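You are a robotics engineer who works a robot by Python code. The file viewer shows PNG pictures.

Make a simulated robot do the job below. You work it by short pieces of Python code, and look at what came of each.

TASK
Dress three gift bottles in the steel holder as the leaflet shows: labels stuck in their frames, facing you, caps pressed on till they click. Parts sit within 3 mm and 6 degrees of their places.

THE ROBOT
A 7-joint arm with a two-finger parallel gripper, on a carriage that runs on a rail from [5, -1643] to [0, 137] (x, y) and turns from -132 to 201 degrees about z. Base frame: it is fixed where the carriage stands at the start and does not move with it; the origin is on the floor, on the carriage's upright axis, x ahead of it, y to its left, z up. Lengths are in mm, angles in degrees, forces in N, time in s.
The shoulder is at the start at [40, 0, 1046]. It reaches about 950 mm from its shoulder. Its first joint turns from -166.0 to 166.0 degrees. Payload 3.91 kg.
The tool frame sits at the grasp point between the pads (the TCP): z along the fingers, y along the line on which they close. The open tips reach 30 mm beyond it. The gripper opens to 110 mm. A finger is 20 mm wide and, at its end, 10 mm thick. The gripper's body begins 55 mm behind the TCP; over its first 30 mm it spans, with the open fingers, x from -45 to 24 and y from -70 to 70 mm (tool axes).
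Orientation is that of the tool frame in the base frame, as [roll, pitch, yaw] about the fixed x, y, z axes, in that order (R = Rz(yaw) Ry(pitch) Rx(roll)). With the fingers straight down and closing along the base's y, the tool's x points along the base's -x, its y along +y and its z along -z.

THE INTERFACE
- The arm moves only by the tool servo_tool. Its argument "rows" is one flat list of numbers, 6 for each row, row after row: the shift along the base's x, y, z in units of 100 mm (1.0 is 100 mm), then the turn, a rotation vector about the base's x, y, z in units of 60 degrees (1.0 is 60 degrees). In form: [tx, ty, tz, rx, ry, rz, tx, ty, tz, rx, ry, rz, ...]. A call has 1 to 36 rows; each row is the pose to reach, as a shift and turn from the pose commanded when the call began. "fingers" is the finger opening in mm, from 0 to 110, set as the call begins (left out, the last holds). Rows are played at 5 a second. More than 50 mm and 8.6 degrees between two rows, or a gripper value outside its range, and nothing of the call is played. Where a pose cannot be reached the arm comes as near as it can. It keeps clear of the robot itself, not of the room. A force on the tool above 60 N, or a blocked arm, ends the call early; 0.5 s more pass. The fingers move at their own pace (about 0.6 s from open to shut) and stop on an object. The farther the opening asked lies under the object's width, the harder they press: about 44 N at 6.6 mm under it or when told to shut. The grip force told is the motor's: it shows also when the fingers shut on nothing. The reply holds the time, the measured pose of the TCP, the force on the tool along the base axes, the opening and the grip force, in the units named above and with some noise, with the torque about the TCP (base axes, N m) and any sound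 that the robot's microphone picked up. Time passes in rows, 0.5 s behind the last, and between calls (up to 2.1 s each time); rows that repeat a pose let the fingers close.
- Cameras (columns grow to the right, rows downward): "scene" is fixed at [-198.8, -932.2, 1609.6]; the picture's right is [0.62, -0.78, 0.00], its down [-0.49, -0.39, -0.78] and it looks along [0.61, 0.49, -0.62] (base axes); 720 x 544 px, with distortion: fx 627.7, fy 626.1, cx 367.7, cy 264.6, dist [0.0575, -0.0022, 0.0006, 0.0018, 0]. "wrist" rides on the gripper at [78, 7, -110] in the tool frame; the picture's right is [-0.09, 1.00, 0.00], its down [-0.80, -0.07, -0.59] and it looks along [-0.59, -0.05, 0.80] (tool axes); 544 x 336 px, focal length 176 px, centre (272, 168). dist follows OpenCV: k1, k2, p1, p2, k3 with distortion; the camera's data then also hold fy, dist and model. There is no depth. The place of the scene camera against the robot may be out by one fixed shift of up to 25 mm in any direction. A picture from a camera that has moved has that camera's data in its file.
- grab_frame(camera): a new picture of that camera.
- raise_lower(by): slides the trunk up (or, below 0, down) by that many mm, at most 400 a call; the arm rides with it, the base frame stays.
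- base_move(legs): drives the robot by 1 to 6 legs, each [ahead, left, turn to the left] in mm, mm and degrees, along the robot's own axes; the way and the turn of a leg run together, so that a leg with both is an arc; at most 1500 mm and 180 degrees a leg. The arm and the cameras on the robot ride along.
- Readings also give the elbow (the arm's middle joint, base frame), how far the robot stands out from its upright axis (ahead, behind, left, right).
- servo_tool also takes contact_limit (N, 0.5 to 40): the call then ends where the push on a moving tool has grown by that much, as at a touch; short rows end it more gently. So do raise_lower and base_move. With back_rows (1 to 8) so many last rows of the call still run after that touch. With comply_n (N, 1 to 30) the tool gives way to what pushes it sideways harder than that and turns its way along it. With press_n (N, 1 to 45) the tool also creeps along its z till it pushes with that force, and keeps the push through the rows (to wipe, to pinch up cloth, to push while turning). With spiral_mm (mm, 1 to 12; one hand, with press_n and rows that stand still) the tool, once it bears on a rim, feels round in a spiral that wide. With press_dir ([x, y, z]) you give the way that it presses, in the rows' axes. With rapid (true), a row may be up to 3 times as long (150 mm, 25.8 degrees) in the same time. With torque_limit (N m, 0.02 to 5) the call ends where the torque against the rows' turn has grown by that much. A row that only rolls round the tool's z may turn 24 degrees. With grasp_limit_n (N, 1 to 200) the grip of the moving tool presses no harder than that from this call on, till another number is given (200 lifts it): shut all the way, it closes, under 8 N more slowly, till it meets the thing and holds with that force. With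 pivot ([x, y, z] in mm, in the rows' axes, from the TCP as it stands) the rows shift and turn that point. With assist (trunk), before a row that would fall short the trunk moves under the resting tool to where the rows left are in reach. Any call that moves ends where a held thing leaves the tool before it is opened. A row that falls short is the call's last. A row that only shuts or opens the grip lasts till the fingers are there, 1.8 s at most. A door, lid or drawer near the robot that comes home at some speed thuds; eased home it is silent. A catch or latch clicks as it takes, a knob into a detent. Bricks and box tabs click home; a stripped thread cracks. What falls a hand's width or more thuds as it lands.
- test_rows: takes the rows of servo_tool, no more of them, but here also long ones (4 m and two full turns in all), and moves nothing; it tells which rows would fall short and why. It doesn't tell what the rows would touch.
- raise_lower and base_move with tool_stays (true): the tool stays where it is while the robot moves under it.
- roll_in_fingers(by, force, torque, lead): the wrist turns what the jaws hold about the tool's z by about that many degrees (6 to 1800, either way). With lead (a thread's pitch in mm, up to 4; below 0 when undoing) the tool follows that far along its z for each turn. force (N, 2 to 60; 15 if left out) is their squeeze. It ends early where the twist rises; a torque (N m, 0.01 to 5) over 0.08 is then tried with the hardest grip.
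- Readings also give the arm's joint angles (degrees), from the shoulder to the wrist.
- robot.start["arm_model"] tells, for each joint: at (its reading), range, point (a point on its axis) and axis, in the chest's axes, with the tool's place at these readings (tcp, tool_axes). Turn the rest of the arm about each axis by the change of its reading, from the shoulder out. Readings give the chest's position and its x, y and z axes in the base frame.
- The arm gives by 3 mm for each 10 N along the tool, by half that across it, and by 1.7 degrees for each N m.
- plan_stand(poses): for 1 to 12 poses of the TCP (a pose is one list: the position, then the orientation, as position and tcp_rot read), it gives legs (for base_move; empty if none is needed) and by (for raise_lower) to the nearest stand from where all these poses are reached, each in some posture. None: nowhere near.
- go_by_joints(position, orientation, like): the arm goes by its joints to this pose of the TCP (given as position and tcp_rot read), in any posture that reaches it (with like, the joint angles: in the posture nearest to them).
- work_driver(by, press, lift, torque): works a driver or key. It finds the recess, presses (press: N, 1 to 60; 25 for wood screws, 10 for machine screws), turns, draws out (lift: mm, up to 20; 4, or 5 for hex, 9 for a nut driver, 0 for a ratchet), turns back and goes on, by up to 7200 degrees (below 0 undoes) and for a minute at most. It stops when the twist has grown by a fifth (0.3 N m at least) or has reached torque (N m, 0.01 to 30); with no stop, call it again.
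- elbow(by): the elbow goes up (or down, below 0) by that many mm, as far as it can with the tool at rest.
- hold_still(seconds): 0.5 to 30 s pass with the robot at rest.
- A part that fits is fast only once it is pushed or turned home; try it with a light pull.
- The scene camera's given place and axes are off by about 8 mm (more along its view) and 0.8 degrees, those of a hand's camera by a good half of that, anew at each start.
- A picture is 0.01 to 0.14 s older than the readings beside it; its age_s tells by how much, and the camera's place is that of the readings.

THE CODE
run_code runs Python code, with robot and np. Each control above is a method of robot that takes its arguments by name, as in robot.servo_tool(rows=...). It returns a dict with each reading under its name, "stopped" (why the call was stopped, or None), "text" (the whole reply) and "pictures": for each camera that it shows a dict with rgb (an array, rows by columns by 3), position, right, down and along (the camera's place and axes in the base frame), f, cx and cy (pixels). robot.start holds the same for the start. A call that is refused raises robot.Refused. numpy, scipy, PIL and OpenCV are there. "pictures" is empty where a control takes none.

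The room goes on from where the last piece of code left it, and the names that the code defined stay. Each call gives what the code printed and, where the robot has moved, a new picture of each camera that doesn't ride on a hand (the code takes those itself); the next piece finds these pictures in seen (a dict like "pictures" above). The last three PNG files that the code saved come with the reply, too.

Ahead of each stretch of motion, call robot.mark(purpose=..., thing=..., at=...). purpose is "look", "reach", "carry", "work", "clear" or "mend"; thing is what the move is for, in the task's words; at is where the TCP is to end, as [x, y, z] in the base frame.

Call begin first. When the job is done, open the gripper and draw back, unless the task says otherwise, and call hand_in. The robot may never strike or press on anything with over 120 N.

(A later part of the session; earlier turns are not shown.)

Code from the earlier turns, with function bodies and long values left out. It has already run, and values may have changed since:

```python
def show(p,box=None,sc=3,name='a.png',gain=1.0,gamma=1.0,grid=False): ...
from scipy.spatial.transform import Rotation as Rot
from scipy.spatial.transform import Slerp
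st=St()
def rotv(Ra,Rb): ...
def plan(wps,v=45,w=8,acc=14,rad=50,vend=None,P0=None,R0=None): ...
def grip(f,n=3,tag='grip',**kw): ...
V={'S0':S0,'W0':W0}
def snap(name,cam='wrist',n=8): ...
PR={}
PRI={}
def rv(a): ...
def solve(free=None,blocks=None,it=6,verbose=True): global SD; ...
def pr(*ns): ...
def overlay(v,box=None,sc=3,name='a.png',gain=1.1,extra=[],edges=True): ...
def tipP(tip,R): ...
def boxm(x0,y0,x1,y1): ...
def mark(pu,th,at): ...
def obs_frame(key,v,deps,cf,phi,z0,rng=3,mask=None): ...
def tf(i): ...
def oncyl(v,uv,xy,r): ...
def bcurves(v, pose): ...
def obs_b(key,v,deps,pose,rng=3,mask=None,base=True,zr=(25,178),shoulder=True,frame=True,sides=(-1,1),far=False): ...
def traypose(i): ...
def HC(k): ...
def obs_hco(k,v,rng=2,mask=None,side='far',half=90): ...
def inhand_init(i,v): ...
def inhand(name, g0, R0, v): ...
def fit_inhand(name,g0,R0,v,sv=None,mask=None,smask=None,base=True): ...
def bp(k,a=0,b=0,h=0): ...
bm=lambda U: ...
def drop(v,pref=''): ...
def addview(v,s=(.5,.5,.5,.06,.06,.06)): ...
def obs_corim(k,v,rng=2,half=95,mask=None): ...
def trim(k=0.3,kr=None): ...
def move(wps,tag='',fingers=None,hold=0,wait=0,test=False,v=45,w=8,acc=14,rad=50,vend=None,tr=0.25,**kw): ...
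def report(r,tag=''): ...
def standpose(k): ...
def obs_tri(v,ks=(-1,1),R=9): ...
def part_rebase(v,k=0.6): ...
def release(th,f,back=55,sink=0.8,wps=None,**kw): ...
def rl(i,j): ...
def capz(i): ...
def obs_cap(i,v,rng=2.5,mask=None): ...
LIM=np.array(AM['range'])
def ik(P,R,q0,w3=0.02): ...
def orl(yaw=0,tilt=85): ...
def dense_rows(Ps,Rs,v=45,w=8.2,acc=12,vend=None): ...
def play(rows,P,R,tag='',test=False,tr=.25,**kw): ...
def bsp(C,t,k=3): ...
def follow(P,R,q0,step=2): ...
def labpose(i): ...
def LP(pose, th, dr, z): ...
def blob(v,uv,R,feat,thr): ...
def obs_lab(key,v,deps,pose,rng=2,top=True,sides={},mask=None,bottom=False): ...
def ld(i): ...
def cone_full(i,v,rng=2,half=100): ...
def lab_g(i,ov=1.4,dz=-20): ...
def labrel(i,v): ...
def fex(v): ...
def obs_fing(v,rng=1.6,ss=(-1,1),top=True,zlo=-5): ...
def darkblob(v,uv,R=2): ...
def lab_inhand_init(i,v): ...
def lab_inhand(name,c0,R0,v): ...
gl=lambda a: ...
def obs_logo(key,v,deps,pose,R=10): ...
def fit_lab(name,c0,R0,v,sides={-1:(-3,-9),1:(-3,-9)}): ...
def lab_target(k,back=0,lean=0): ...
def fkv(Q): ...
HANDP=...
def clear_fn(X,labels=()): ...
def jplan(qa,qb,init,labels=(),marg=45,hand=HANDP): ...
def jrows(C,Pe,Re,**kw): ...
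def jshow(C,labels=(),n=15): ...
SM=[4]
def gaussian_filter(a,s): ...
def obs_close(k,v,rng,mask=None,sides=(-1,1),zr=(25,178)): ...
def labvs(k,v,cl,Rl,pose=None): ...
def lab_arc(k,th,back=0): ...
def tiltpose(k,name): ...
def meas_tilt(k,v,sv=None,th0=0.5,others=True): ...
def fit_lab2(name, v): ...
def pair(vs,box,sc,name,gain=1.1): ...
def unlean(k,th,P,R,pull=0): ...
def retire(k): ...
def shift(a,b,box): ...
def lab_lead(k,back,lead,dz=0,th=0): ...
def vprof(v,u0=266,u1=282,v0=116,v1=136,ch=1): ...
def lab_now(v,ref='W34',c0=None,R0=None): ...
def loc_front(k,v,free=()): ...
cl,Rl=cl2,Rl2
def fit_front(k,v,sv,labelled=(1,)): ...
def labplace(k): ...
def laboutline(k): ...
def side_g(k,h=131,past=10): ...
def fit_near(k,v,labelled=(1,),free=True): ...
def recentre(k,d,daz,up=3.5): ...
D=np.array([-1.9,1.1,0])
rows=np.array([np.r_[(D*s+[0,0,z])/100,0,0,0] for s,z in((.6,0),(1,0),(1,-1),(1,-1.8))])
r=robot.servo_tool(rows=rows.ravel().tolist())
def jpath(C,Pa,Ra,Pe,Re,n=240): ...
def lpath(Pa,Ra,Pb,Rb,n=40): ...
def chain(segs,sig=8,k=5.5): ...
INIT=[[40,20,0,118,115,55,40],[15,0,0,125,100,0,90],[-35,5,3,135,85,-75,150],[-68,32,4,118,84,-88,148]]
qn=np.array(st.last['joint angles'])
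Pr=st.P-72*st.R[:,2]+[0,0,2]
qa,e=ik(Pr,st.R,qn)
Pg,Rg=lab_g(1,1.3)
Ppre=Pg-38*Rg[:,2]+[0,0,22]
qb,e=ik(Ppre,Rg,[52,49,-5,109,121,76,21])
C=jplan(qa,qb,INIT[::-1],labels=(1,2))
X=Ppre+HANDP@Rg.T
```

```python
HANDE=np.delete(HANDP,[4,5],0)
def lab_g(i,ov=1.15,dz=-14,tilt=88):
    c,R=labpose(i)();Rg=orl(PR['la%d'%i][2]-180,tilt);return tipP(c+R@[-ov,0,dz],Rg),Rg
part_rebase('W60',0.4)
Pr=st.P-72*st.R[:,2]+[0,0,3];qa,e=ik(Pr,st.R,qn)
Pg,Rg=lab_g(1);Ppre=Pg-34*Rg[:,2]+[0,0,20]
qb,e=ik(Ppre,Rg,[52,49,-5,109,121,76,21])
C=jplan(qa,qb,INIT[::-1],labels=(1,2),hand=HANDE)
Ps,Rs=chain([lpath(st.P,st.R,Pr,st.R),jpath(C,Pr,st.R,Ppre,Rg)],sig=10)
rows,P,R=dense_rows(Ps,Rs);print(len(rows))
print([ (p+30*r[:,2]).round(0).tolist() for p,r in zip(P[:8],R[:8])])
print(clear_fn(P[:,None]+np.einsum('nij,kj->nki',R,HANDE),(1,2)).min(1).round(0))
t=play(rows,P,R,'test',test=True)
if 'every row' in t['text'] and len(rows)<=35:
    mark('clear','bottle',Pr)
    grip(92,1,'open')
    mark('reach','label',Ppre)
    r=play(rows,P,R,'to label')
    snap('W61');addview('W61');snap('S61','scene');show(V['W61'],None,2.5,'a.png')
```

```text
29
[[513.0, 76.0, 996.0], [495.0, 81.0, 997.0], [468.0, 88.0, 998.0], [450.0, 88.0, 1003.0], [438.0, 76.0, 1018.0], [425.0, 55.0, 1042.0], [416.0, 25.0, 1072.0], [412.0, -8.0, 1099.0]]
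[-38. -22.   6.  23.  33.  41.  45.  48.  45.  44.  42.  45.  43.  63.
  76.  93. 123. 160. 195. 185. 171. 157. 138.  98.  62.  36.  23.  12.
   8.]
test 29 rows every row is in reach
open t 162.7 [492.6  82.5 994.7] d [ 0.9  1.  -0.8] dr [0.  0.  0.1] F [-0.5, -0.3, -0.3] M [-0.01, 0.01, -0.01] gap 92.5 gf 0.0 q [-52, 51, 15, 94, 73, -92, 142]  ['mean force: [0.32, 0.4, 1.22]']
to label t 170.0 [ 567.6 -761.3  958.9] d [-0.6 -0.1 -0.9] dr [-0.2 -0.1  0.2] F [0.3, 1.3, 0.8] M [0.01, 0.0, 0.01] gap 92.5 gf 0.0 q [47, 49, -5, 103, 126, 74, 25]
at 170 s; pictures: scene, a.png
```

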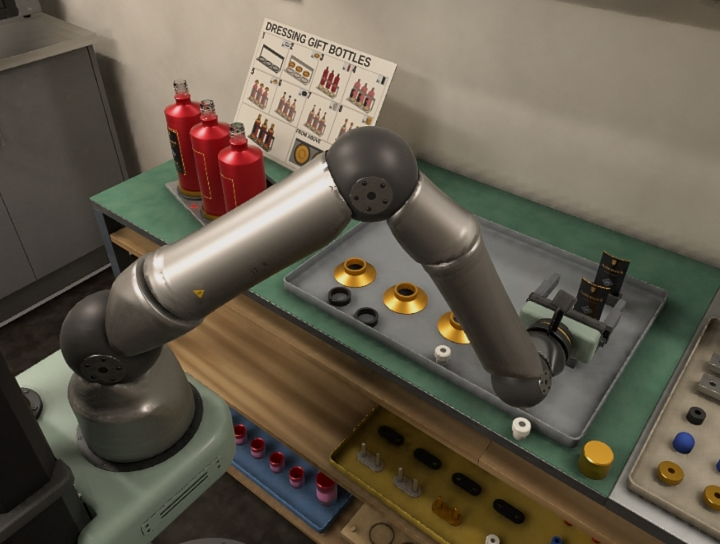

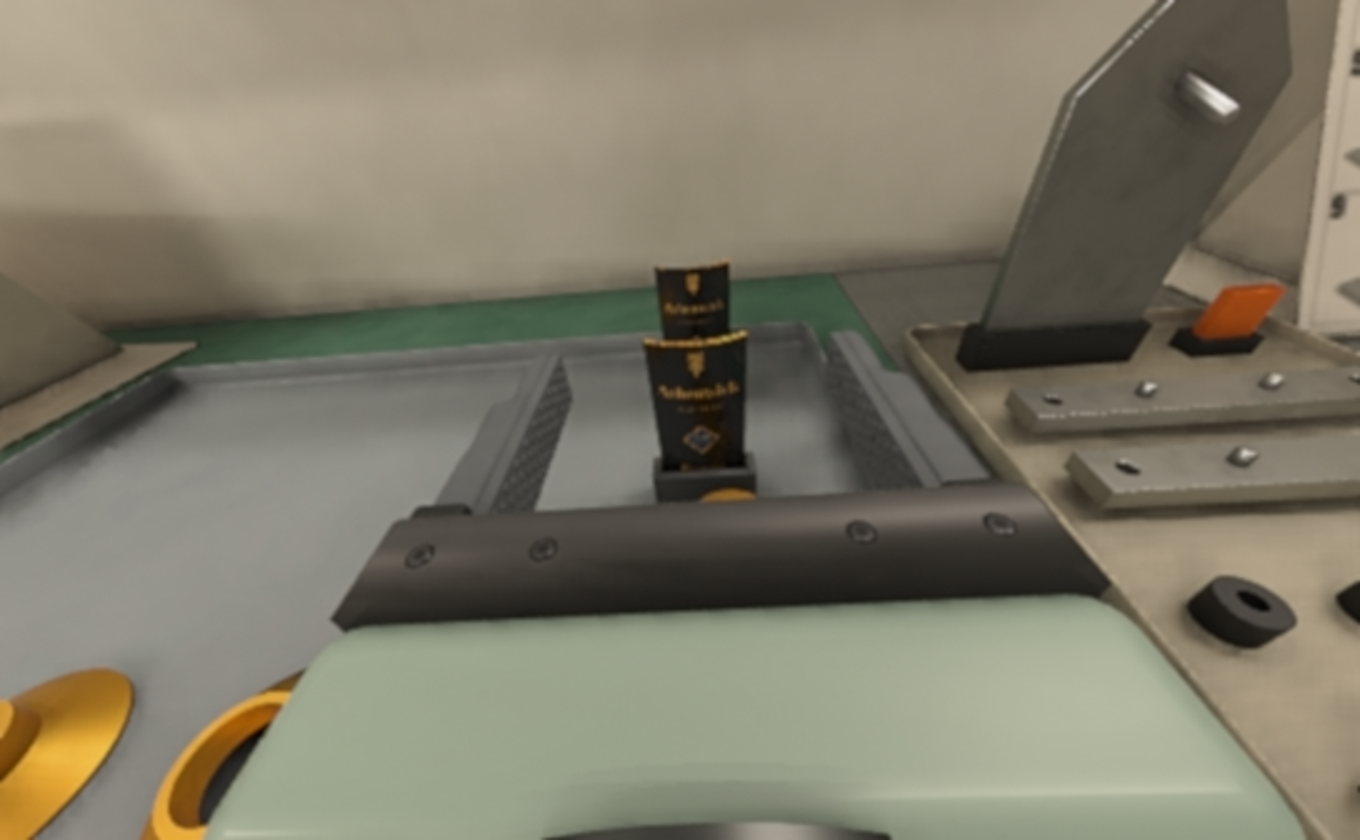

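```python
def fit_stand(i,v,sv=None,sides={-1:(-3,-60),1:(-3,-60)}):
    for rng in(2.5,1.5):
        obs_lab('la%d'%i,v,['la%d'%i,'ztray'],labpose(i),rng,sides=sides);obs_logo('la%d'%i,v,['la%d'%i,'ztray'],labpose(i),R=10)
        solve(free=['v_'+v,'la%d'%i],verbose=False)
    pr('la%d'%i);print((PR['v_'+v]-PRI['v_'+v][0]).round(2));labrel(i,v)
fit_stand(1,'W61');overlay('W61',(230,90,330,205),10,'a.png')
```

```text
la1 [ 6.3102e+02 -7.6077e+02  1.8048e+02  2.3000e-01 -4.0000e-02] +- [0.11 0.09 0.43 0.17 0.13]
[-0.53 -0.06 -0.31 -0.01  0.01  0.  ]
tip in label frame (x<0 = past the corner) [3.391e+01 3.000e-02 6.150e+00] per finger [np.float64(33.96), np.float64(33.86)] rot [-0.18 -2.87  0.13]
at 170 s; pictures: a.png
```

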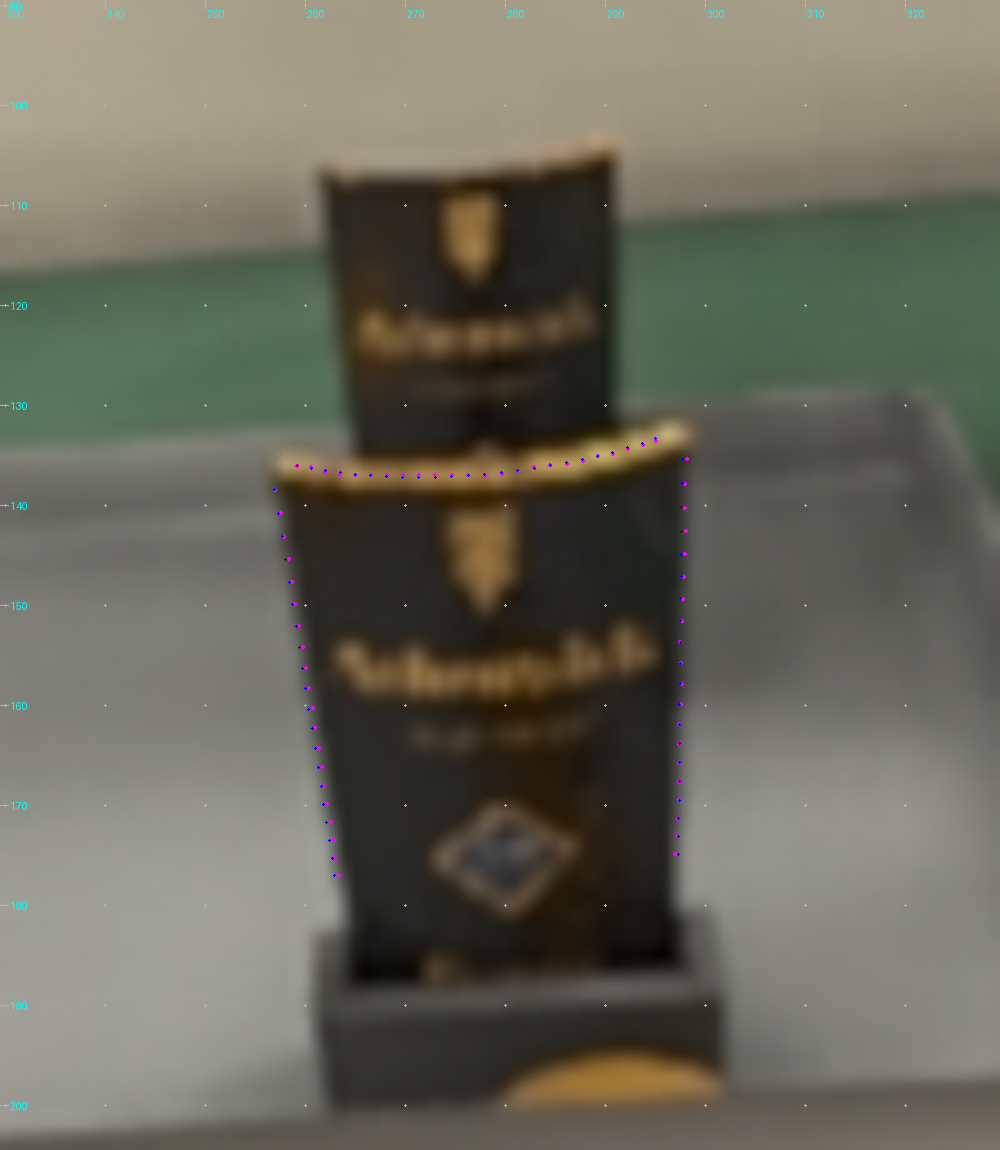

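```python
part_rebase('W61',0.6)
Pg,Rg=lab_g(1);mark('reach','label',Pg)
r=move([(Pg-10*Rg[:,2]+[0,0,2],Rg),(Pg,Rg)],'at label',fingers=58,v=16,acc=7,rad=8)
snap('W62');addview('W62');fit_stand(1,'W62',sides={-1:(-2,-50),1:(-2,-50)});overlay('W62',(220,90,340,205),9,'a.png')
```

```text
at label t 171.7 [ 603.1 -760.7  939.4] d [0.8 0.3 0.8] dr [ 0.2  0.4 -0.2] F [0.5, -0.5, -1.0] M [0.0, -0.01, -0.02] gap 57.9 gf 0.1 q [46, 53, -4, 97, 128, 71, 25]  
la1 [ 6.3104e+02 -7.6079e+02  1.8047e+02  2.1000e-01 -8.0000e-02] +- [0.1  0.08 0.39 0.16 0.12]
[-0.69  0.07 -0.34 -0.01  0.    0.  ]
tip in label frame (x<0 = past the corner) [ -1.27  -0.26 -13.72] per finger [np.float64(-1.34), np.float64(-1.2)] rot [ 0.15 -2.4  -0.17]
at 172 s; pictures: scene, a.png
```

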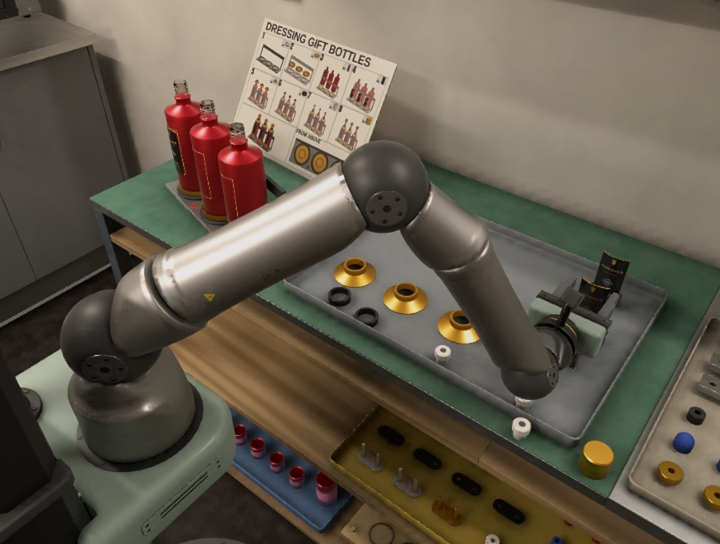

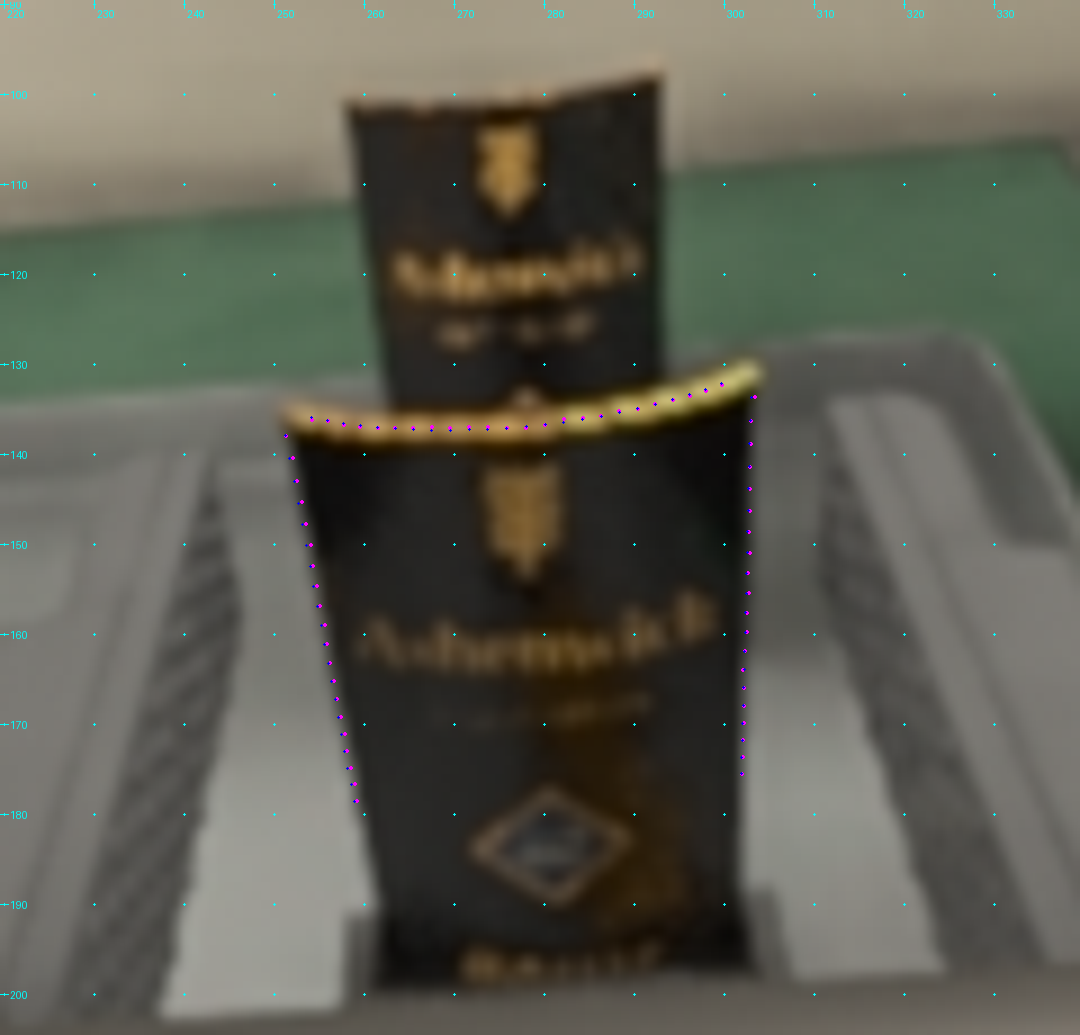

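```python
cl0,Rl0=cl.copy(),Rl.copy()
grip(30,2,grasp_limit_n=10)
snap('W63');addview('W63')
c0,R0=lab_inhand_init(1,'W62');cl,Rl=fit_lab('hl63',c0,R0,'W63',sides={-1:(-28,-50),1:(-28,-50)})
print(cl.round(2),rotv(Rl0,Rl).round(2));overlay('W63',(220,90,340,205),9,'a.png')
```

```text
grip t 173.0 [ 603.1 -760.5  939.3] d [0.6 0.5 0.5] dr [ 0.1  0.2 -0.1] F [0.4, -0.3, -0.2] M [-0.02, 0.01, 0.01] gap 45.6 gf 9.3 q [46, 53, -4, 97, 128, 71, 25]  ['mean force: [-0.14, 0.01, 0.1]']
hl63 [-0.13 -0.4   0.02 -0.05  0.07 -0.51] +- [0.41 0.16 0.33 0.33 0.52 1.02] tip in label [ -1.15   0.12 -13.74]
[13.67 -0.15 28.21] [-0.77  3.05 -0.15]
at 173 s; pictures: scene, a.png
```

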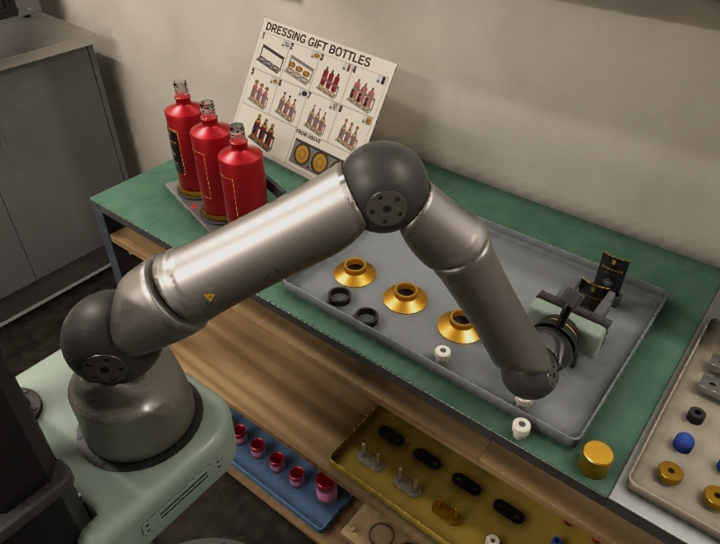

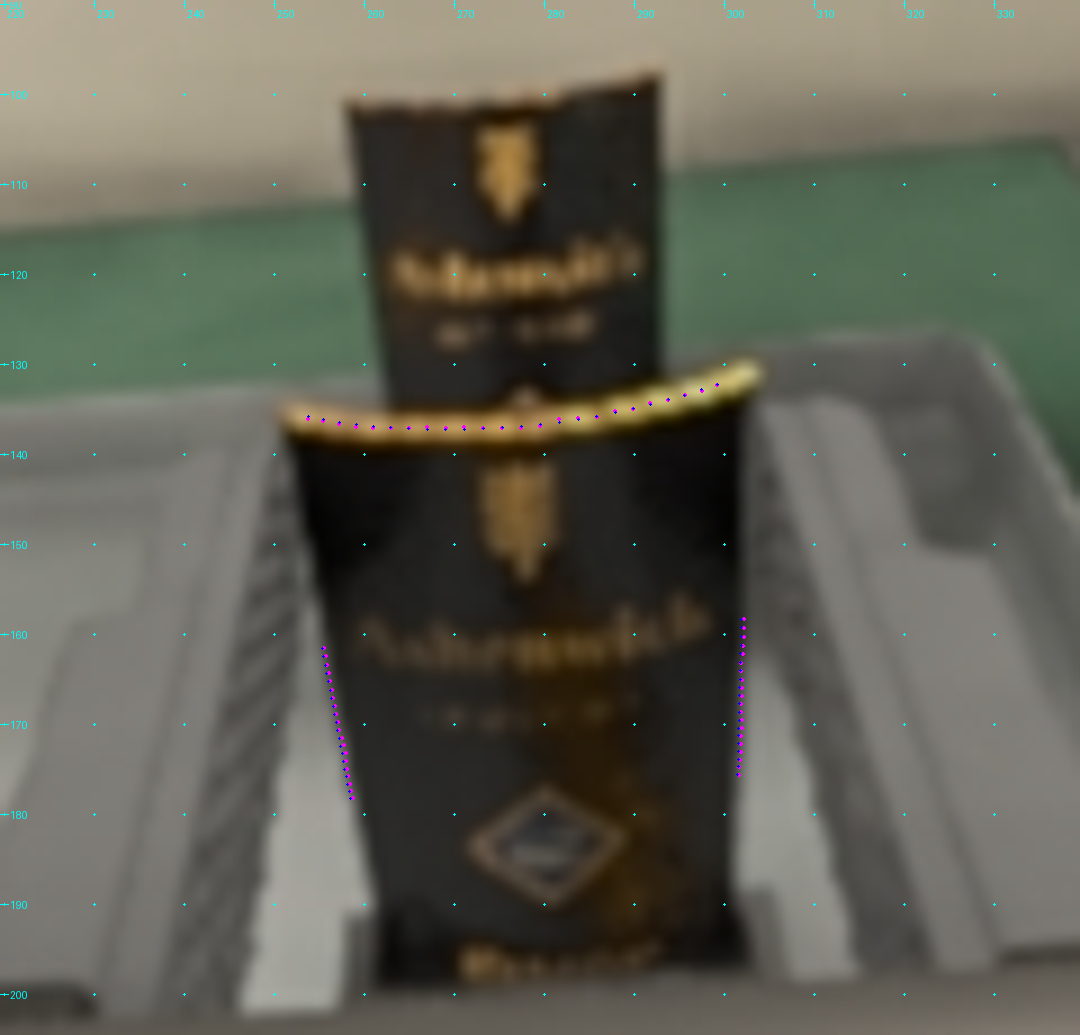

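```python
HANDP[4:6,0]=-83
def carry_label(k,labels,qb0,back=28):
    qn=np.array(st.last['joint angles'])
    Pu=st.P+[0,0,48];qa,e=ik(Pu,st.R,qn)
    Pe,Re=lab_target(k,back);qb,e2=ik(Pe,Re,qb0);print(qa.round(0),qb.round(0),round(e,2),round(e2,2),ik(*lab_arc(k,2),qb)[0].round(0))
    C=jplan(qa,qb,INIT,labels=labels,hand=HANDP)
    Ps,Rs=chain([lpath(st.P,st.R,Pu,st.R),jpath(C,Pu,st.R,Pe,Re)],sig=7)
    rows,P,R=dense_rows(Ps,Rs,acc=10);print(len(rows))
    print([(p+r@(cl+Rl@[0,0,-96])).round(0).tolist() for p,r in zip(P[:6],R[:6])])
    print(clear_fn(P[:,None]+np.einsum('nij,kj->nki',R,HANDP),labels).min(1).round(0))
    t=play(rows,P,R,'test',test=True)
    return rows,P,R,'every row' in t['text'] and len(rows)<=36
part_rebase('W63',0.4)
rows,P,R,ok=carry_label(0,(2,),[-61,37,5,119,82,-85,156]);follow(P,R,st.last['joint angles'],2)
```

```text
[ 45.  48.  -4.  99. 127.  69.  29.] [-64.  36.   6. 121.  83. -88. 157.] 0.0 0.0 [-60.  35.   5. 120.  81. -84. 155.]
26
[[632.0, -760.0, 863.0], [632.0, -760.0, 879.0], [632.0, -759.0, 899.0], [625.0, -746.0, 909.0], [611.0, -722.0, 919.0], [592.0, -689.0, 931.0]]
[-30. -13.   7.  17.  26.  39.  54.  67.  80.  92. 102. 112. 120. 128.
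  99.  80.  59.  45.  41.  44.  45.  47.  34.  24.  20.  18.]
test 26 rows every row is in reach
0 [ 633. -761.  945.] z [ 1.    0.01 -0.04] q [ 45.  53.  -4.  97. 128.  71.  25.] 0.0 bodymin 903.0
2 [ 632. -759.  982.] z [ 1.    0.01 -0.04] q [ 45.  48.  -4.  99. 127.  69.  28.] 0.0 bodymin 940.0
4 [ 620. -724. 1000.] z [ 0.99  0.02 -0.14] q [ 43.  40.  -5. 106. 124.  63.  31.] 0.0 bodymin 966.0
6 [ 593. -654. 1023.] z [ 0.94  0.   -0.33] q [ 38.  26.  -5. 118. 121.  49.  36.] 0.0 bodymin 1006.0
8 [ 558. -575. 1042.] z [ 0.86 -0.04 -0.51] q [ 31.  12.  -2. 128. 119.  30.  44.] 0.0 bodymin 1043.0
10 [ 522. -496. 1057.] z [ 0.78 -0.11 -0.62] q [ 25.  -0.   5. 135. 117.  11.  56.] 0.0 bodymin 1073.0
12 [ 487. -416. 1070.] z [ 0.72 -0.16 -0.67] q [  6.  -9.   2. 139. 120.  -7.  65.] 0.0 bodymin 1094.0
14 [ 448. -338. 1085.] z [ 0.71 -0.2  -0.68] q [  2. -16.  16. 141. 123. -21.  77.] 0.0 bodymin 1108.0
16 [ 408. -260. 1098.] z [ 0.74 -0.23 -0.63] q [ -1. -19.  31. 141. 124. -33.  92.] 0.0 bodymin 1116.0
18 [ 378. -178. 1097.] z [ 0.8  -0.24 -0.55] q [ -1. -14.  51. 139. 116. -47. 114.] 0.0 bodymin 1105.0
20 [ 376.  -97. 1066.] z [ 0.88 -0.25 -0.41] q [-17.  13.  56. 133.  96. -79. 138.] 0.0 bodymin 1058.0
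22 [ 403.  -40. 1025.] z [ 0.95 -0.26 -0.2 ] q [-33.  34.  44. 125.  81. -99. 149.] 0.0 bodymin 996.0
24 [ 421.  -22. 1006.] z [ 0.96 -0.26 -0.07] q [ -37.   42.   38.  121.   74. -105.  153.] 0.0 bodymin 967.0
25 [ 424.  -20. 1004.] z [ 0.97 -0.25 -0.05] q [ -38.   43.   37.  121.   73. -106.  153.] 0.0 bodymin 963.0
at 173 s; pictures: scene
```

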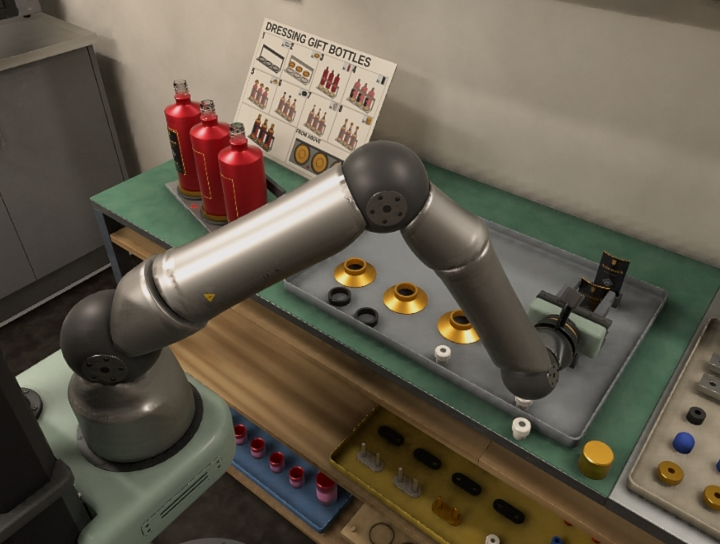

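```python
mark('carry','label',P[-1])
r=play(rows,P,R,'carry')
snap('W64');addview('W64');snap('S64','scene');show(V['W64'],None,2.5,'a.png')
```

```text
carry t 178.7 [ 396.1  -11.8 1005.9] d [1.5 0.1 0.5] dr [ 0.1 -0.1 -0. ] F [-0.5, 0.0, 0.0] M [0.02, -0.04, 0.02] gap 45.6 gf 9.6 q [-41, 41, 33, 121, 75, -104, 154]
at 179 s; pictures: scene, a.png
```

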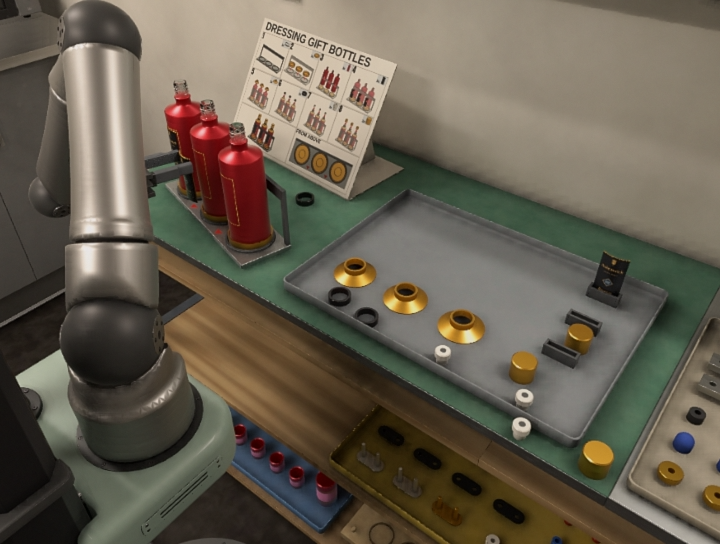

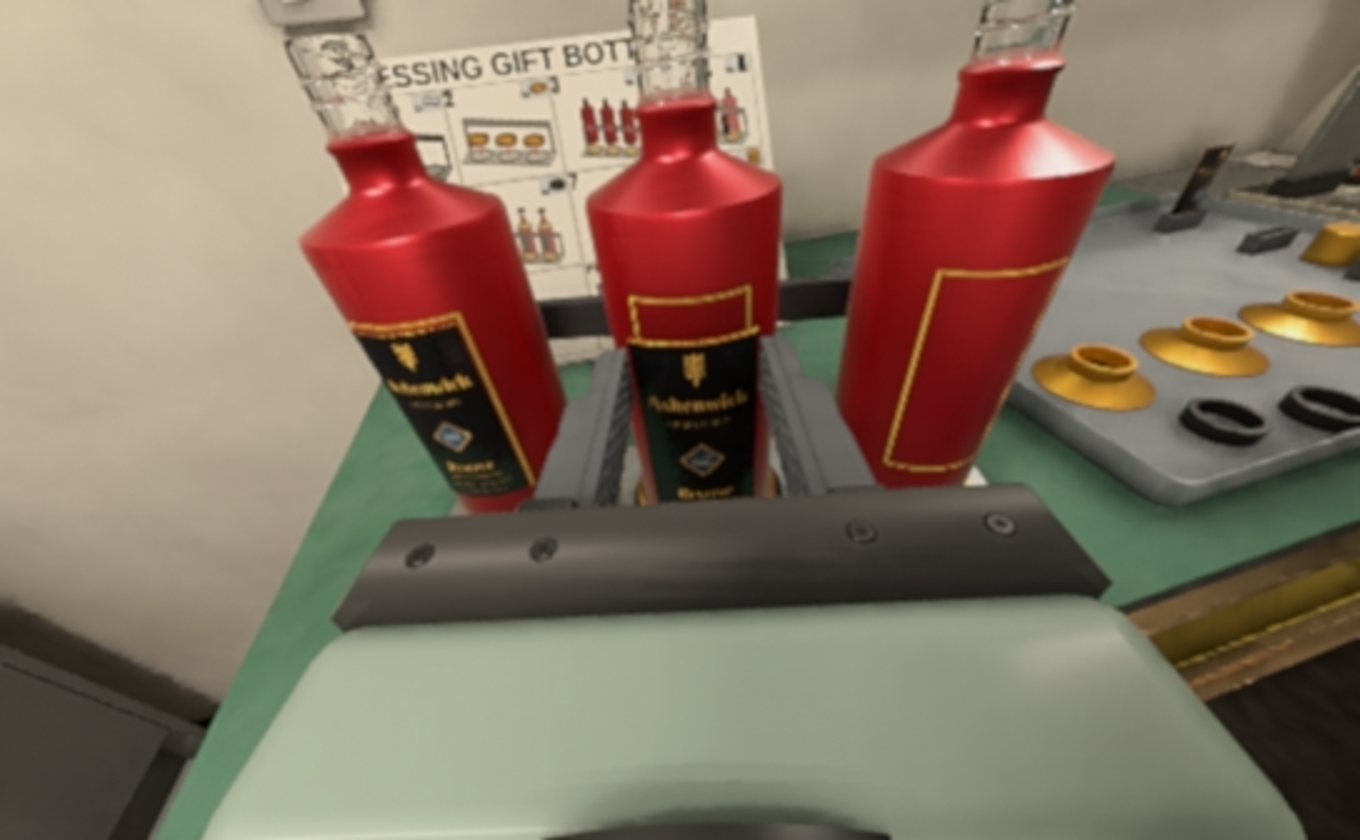

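```python
print(LIM.T)
retire(1);PRI['sb1']=(PR['sb1'].copy(),np.array([1,1,.7]))
def fit_all(v,k,labelled,free=(),sv=None):
    for rng in(2.5,1.5):
        for j in(-1,0,1):
            if abs(j-k)>1: continue
            D=['sb%d'%j,'H','hbz'];m=boxm(247,129,306,210) if j==k else None
            SM[0]=4
            obs_b('sb%d'%j,v,D,standpose(j),rng,base=False,frame=False,mask=m,zr=(60,180))
            if j not in labelled:
                SM[0]=10;obs_b('sb%d'%j,v,D,standpose(j),rng+1,mask=m,base=False,shoulder=False,sides=());SM[0]=4
        solve(free=['v_'+v]+list(free),verbose=False)
    print({f:PR[f].round(2).tolist() for f in free},(PR['v_'+v]-PRI['v_'+v][0]).round(2))
fit_all('W64',0,(1,),['sb1','sb0','sb-1'])
cl,Rl=fit_lab('hl64',cl,Rl,'W64',sides={})
labvs(0,'W64',cl,Rl);overlay('W64',(100,0,460,215),3.8,'a.png',extra=laboutline(1))
```

```text
[[-164.  -84. -147.    2. -164. -115. -172.]
 [ 164.  118.  147.  147.  164.  115.  172.]]
{'sb1': [-0.19, 2.08, 164.74], 'sb0': [1.46, 0.46, 165.47], 'sb-1': [1.21, -0.8, 166.23]} [-1.8   0.1  -0.13  0.03 -0.02 -0.06]
hl64 [ 0.01  0.05 -0.02  0.08  0.05  0.23] +- [0.53 0.22 0.38 0.38 0.52 1.1 ] tip in label [ -1.17   0.08 -13.72]
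label vs place: top [28.48 -0.39  0.43] bottom [28.24 -0.58  0.43] rot [-0.12  0.15 -0.46]
at 179 s; pictures: a.png
```

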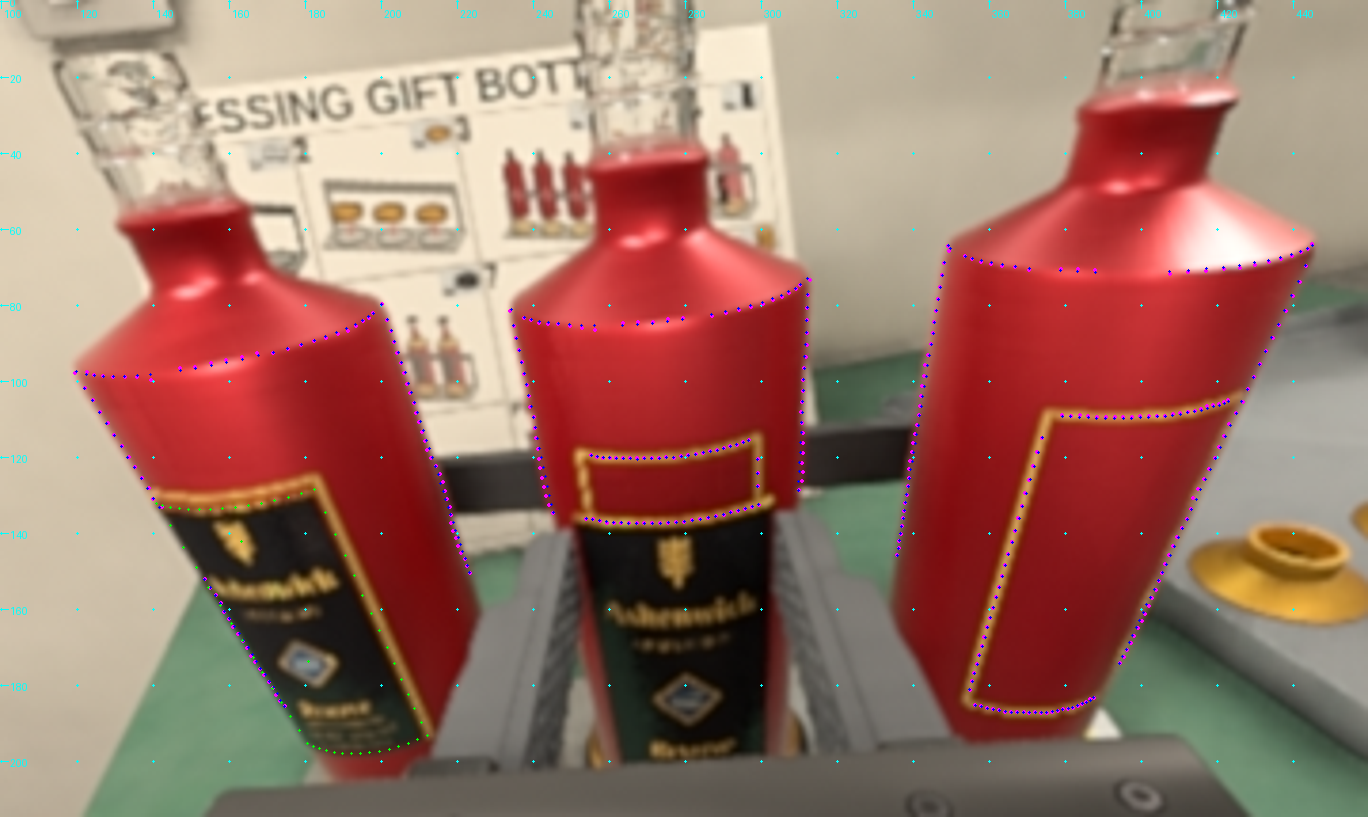

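```python
part_rebase('W64',0.6)
def offer(k,th,lead=-0.3,dy=0):
    Rb=standpose(k)()[1];o=dy*Rb[:,1]
    P2,R2=lab_lead(k,0,lead);P3,R3=lab_lead(k,0,lead,th=th);P2=P2+o;P3=P3+o
    mark('work','label',P3)
    return move([(P2,R2),(P3,R3)],'offer',v=12,acc=6,rad=1,vend=(8,2.2),tr=0,hold=1,fingers=30,grasp_limit_n=14)
r=offer(0,2.0)
snap('W65');addview('W65');snap('S65','scene')
tp=meas_tilt(0,'W65',None,2.0)
c2,R2l=lab_now('W65','W64');labvs(0,'W65',c2,R2l,tp);show(V['W65'],(200,60,360,220),7,'a.png')
```

```text
offer t 180.6 [ 426.2  -20.7 1008.7] d [-0.2 -0.1 -0.4] dr [-0.  -0.   0.2] F [-2.3, 1.0, 0.3] M [-0.05, 0.01, -0.01] gap 45.3 gf 13.4 q [-38, 40, 32, 121, 73, -98, 152]  
tlW65 [ 1.97 -0.23  0.22  0.38  0.03] +- [0.08 0.15 0.81 0.36 0.38]
W65 label moved in hand [ 0.   -0.04 -0.   -0.01  0.27 -0.01]
label vs place: top [ 1.03  0.04 -0.49] bottom [ 1.03  0.44 -0.49] rot [ 0.24  0.   -0.07]
at 181 s; pictures: scene, a.png
```

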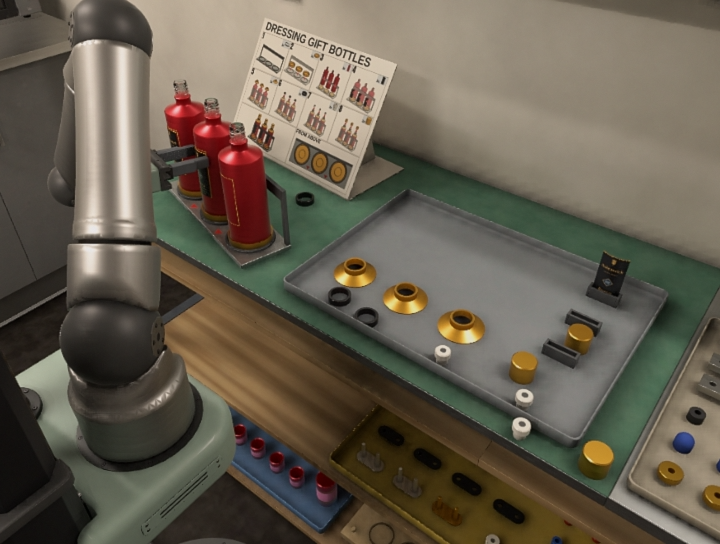

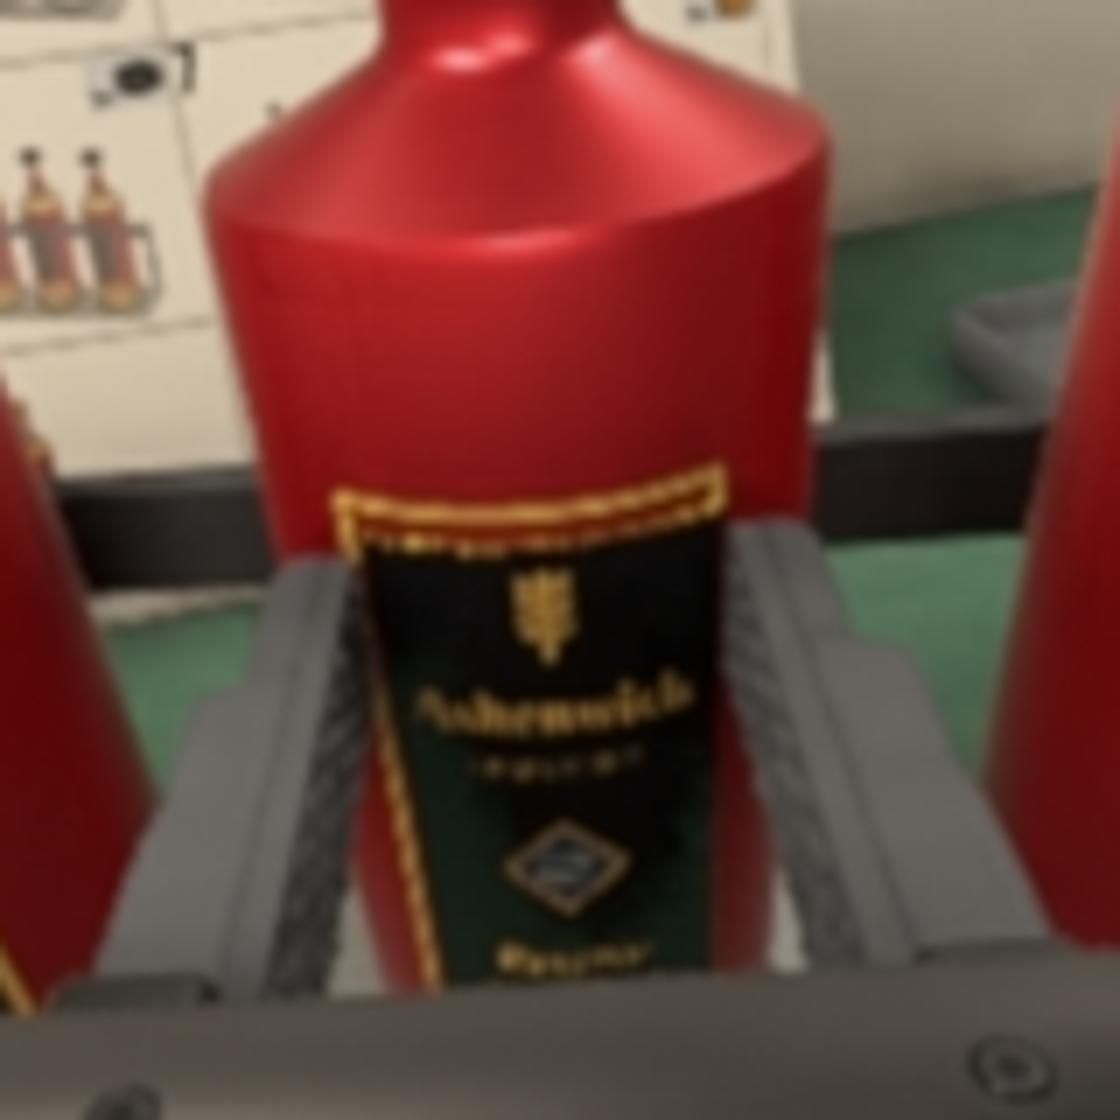

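```python
r=robot.servo_tool(rows=[0.]*6*5,press_n=8,grasp_limit_n=20);report(r,'press')
snap('W66');addview('W66');snap('S66','scene')
tp=meas_tilt(0,'W66',None,2.0)
c2,R2l=lab_now('W66','W64');labvs(0,'W66',c2,R2l,tp);show(V['W66'],(200,60,360,220),7,'a.png')
print(shift('W65','W66',(235,70,310,125)),shift('W65','W66',(258,140,298,195)))
```

```text
press t 181.8 [ 425.9  -21.4 1009. ] d [-0.5 -0.7 -0. ] dr [-0.1 -0.1  0.2] F [-7.8, 2.1, -0.1] M [0.04, 0.05, -0.06] gap 45.2 gf 17.0 q [-38, 39, 32, 120, 72, -98, 152]  ['mean force: [-5.89, 1.5, -0.05]']
tlW66 [ 2.13 -0.19 -0.03  0.35  0.  ] +- [0.08 0.15 0.82 0.36 0.38]
W66 label moved in hand [ 0.   -0.04 -0.    0.01  0.3  -0.01]
label vs place: top [ 1.06  0.1  -0.39] bottom [ 0.6   0.48 -0.39] rot [0.22 0.28 0.21]
[0.19 0.14] [ 0.01 -0.01]
at 182 s; pictures: scene, a.png
```

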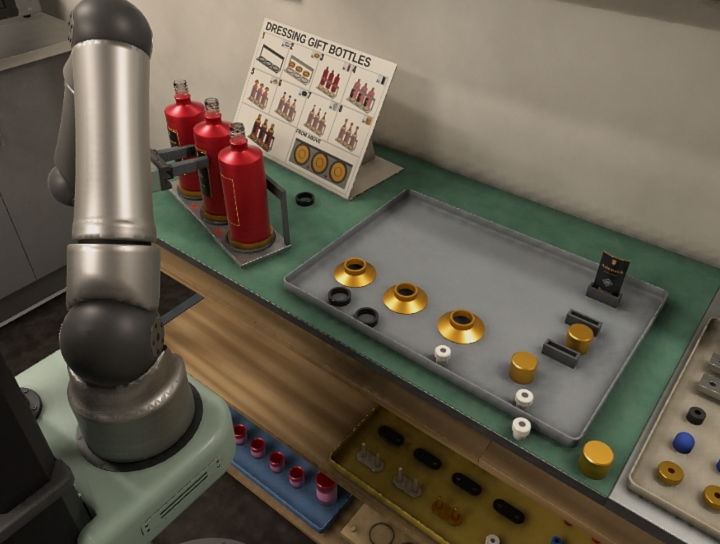

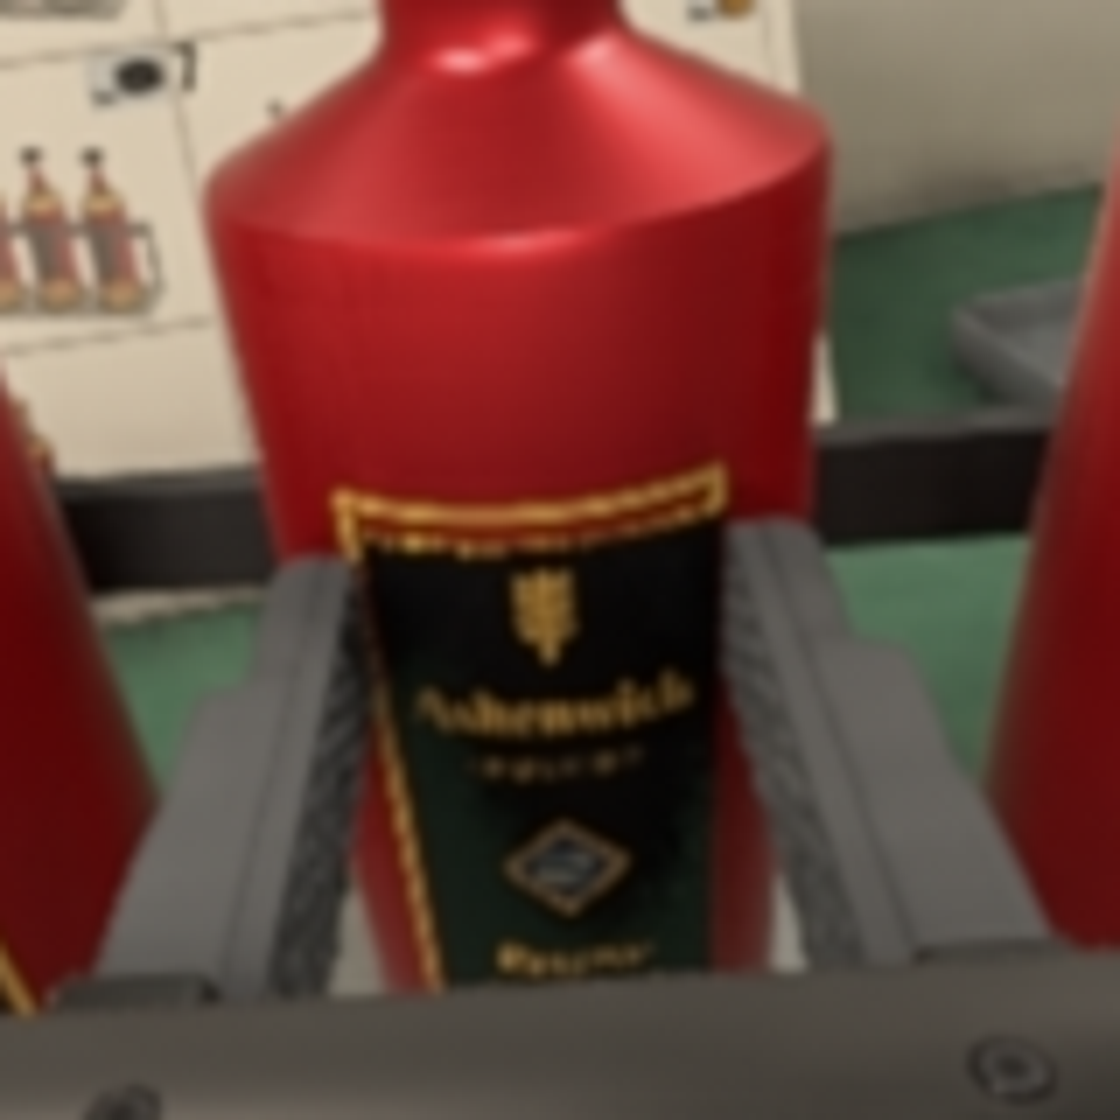

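```python
def let_label(v):
    st.P=st.P+3.0*st.R[:,2]
    Pb=st.P-34*st.R[:,2]*np.array([1,1,0])
    rows,P,R=plan([Pb],v=16,acc=5);mark('clear','label',Pb)
    rows=np.vstack([np.zeros((2,6)),rows])
    r=robot.servo_tool(rows=rows.ravel().tolist(),fingers=58);st.P,st.R=P,R;report(r,'clear')
    snap('W'+v);addview('W'+v);snap('S'+v,'scene')
let_label('67')
retire(0);retire(1);PRI['sb0']=(PR['sb0'].copy(),np.array([1.5,1.5,.7]))
def fit_all(v,k,labelled,free=(),sv=None,held=True):
    for rng in(2.5,1.5):
        for j in(-1,0,1):
            if abs(j-k)>1: continue
            D=['sb%d'%j,'H','hbz'];m=boxm(247,129,306,210) if j==k and held else None
            SM[0]=4
            obs_b('sb%d'%j,v,D,standpose(j),rng,base=False,frame=False,mask=m,zr=(60,180),sides=(-1,1) if j==k else ((-1,) if j<k else (1,)))
            if j!=k: obs_b('sb%dx'%j,v,D,standpose(j),rng,base=False,frame=False,shoulder=False,zr=(158,181) if j in labelled else (60,180),sides=(1,) if j<k else (-1,))
            if j not in labelled:
                SM[0]=10;obs_b('sb%d'%j,v,D,standpose(j),rng+1,mask=m,base=False,shoulder=False,sides=());SM[0]=4
        solve(free=['v_'+v]+list(free),verbose=False)
    print({f:PR[f].round(2).tolist() for f in free},(PR['v_'+v]-PRI['v_'+v][0]).round(2))
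fit_all('W67',0,(0,1),['sb1','sb0'],held=False)
overlay('W67',(100,0,460,215),3.8,'a.png',extra=laboutline(1)+laboutline(0))
overlay('W67',(230,90,330,210),9,'b.png',extra=laboutline(0),edges=False)
```

```text
clear t 184.2 [ 396.2  -14.1 1009. ] d [-0.3 -1.1  0.3] dr [-0.  -0.1  0.3] F [-0.2, 0.7, 0.6] M [0.03, 0.04, 0.0] gap 58.2 gf 0.0 q [-40, 40, 34, 122, 76, -101, 153]  
{'sb1': [-0.72, 1.28, 164.74], 'sb0': [0.51, 0.49, 165.47]} [-0.67  0.51  0.08  0.05 -0.02 -0.02]
at 184 s; pictures: scene, a.png, b.png
```

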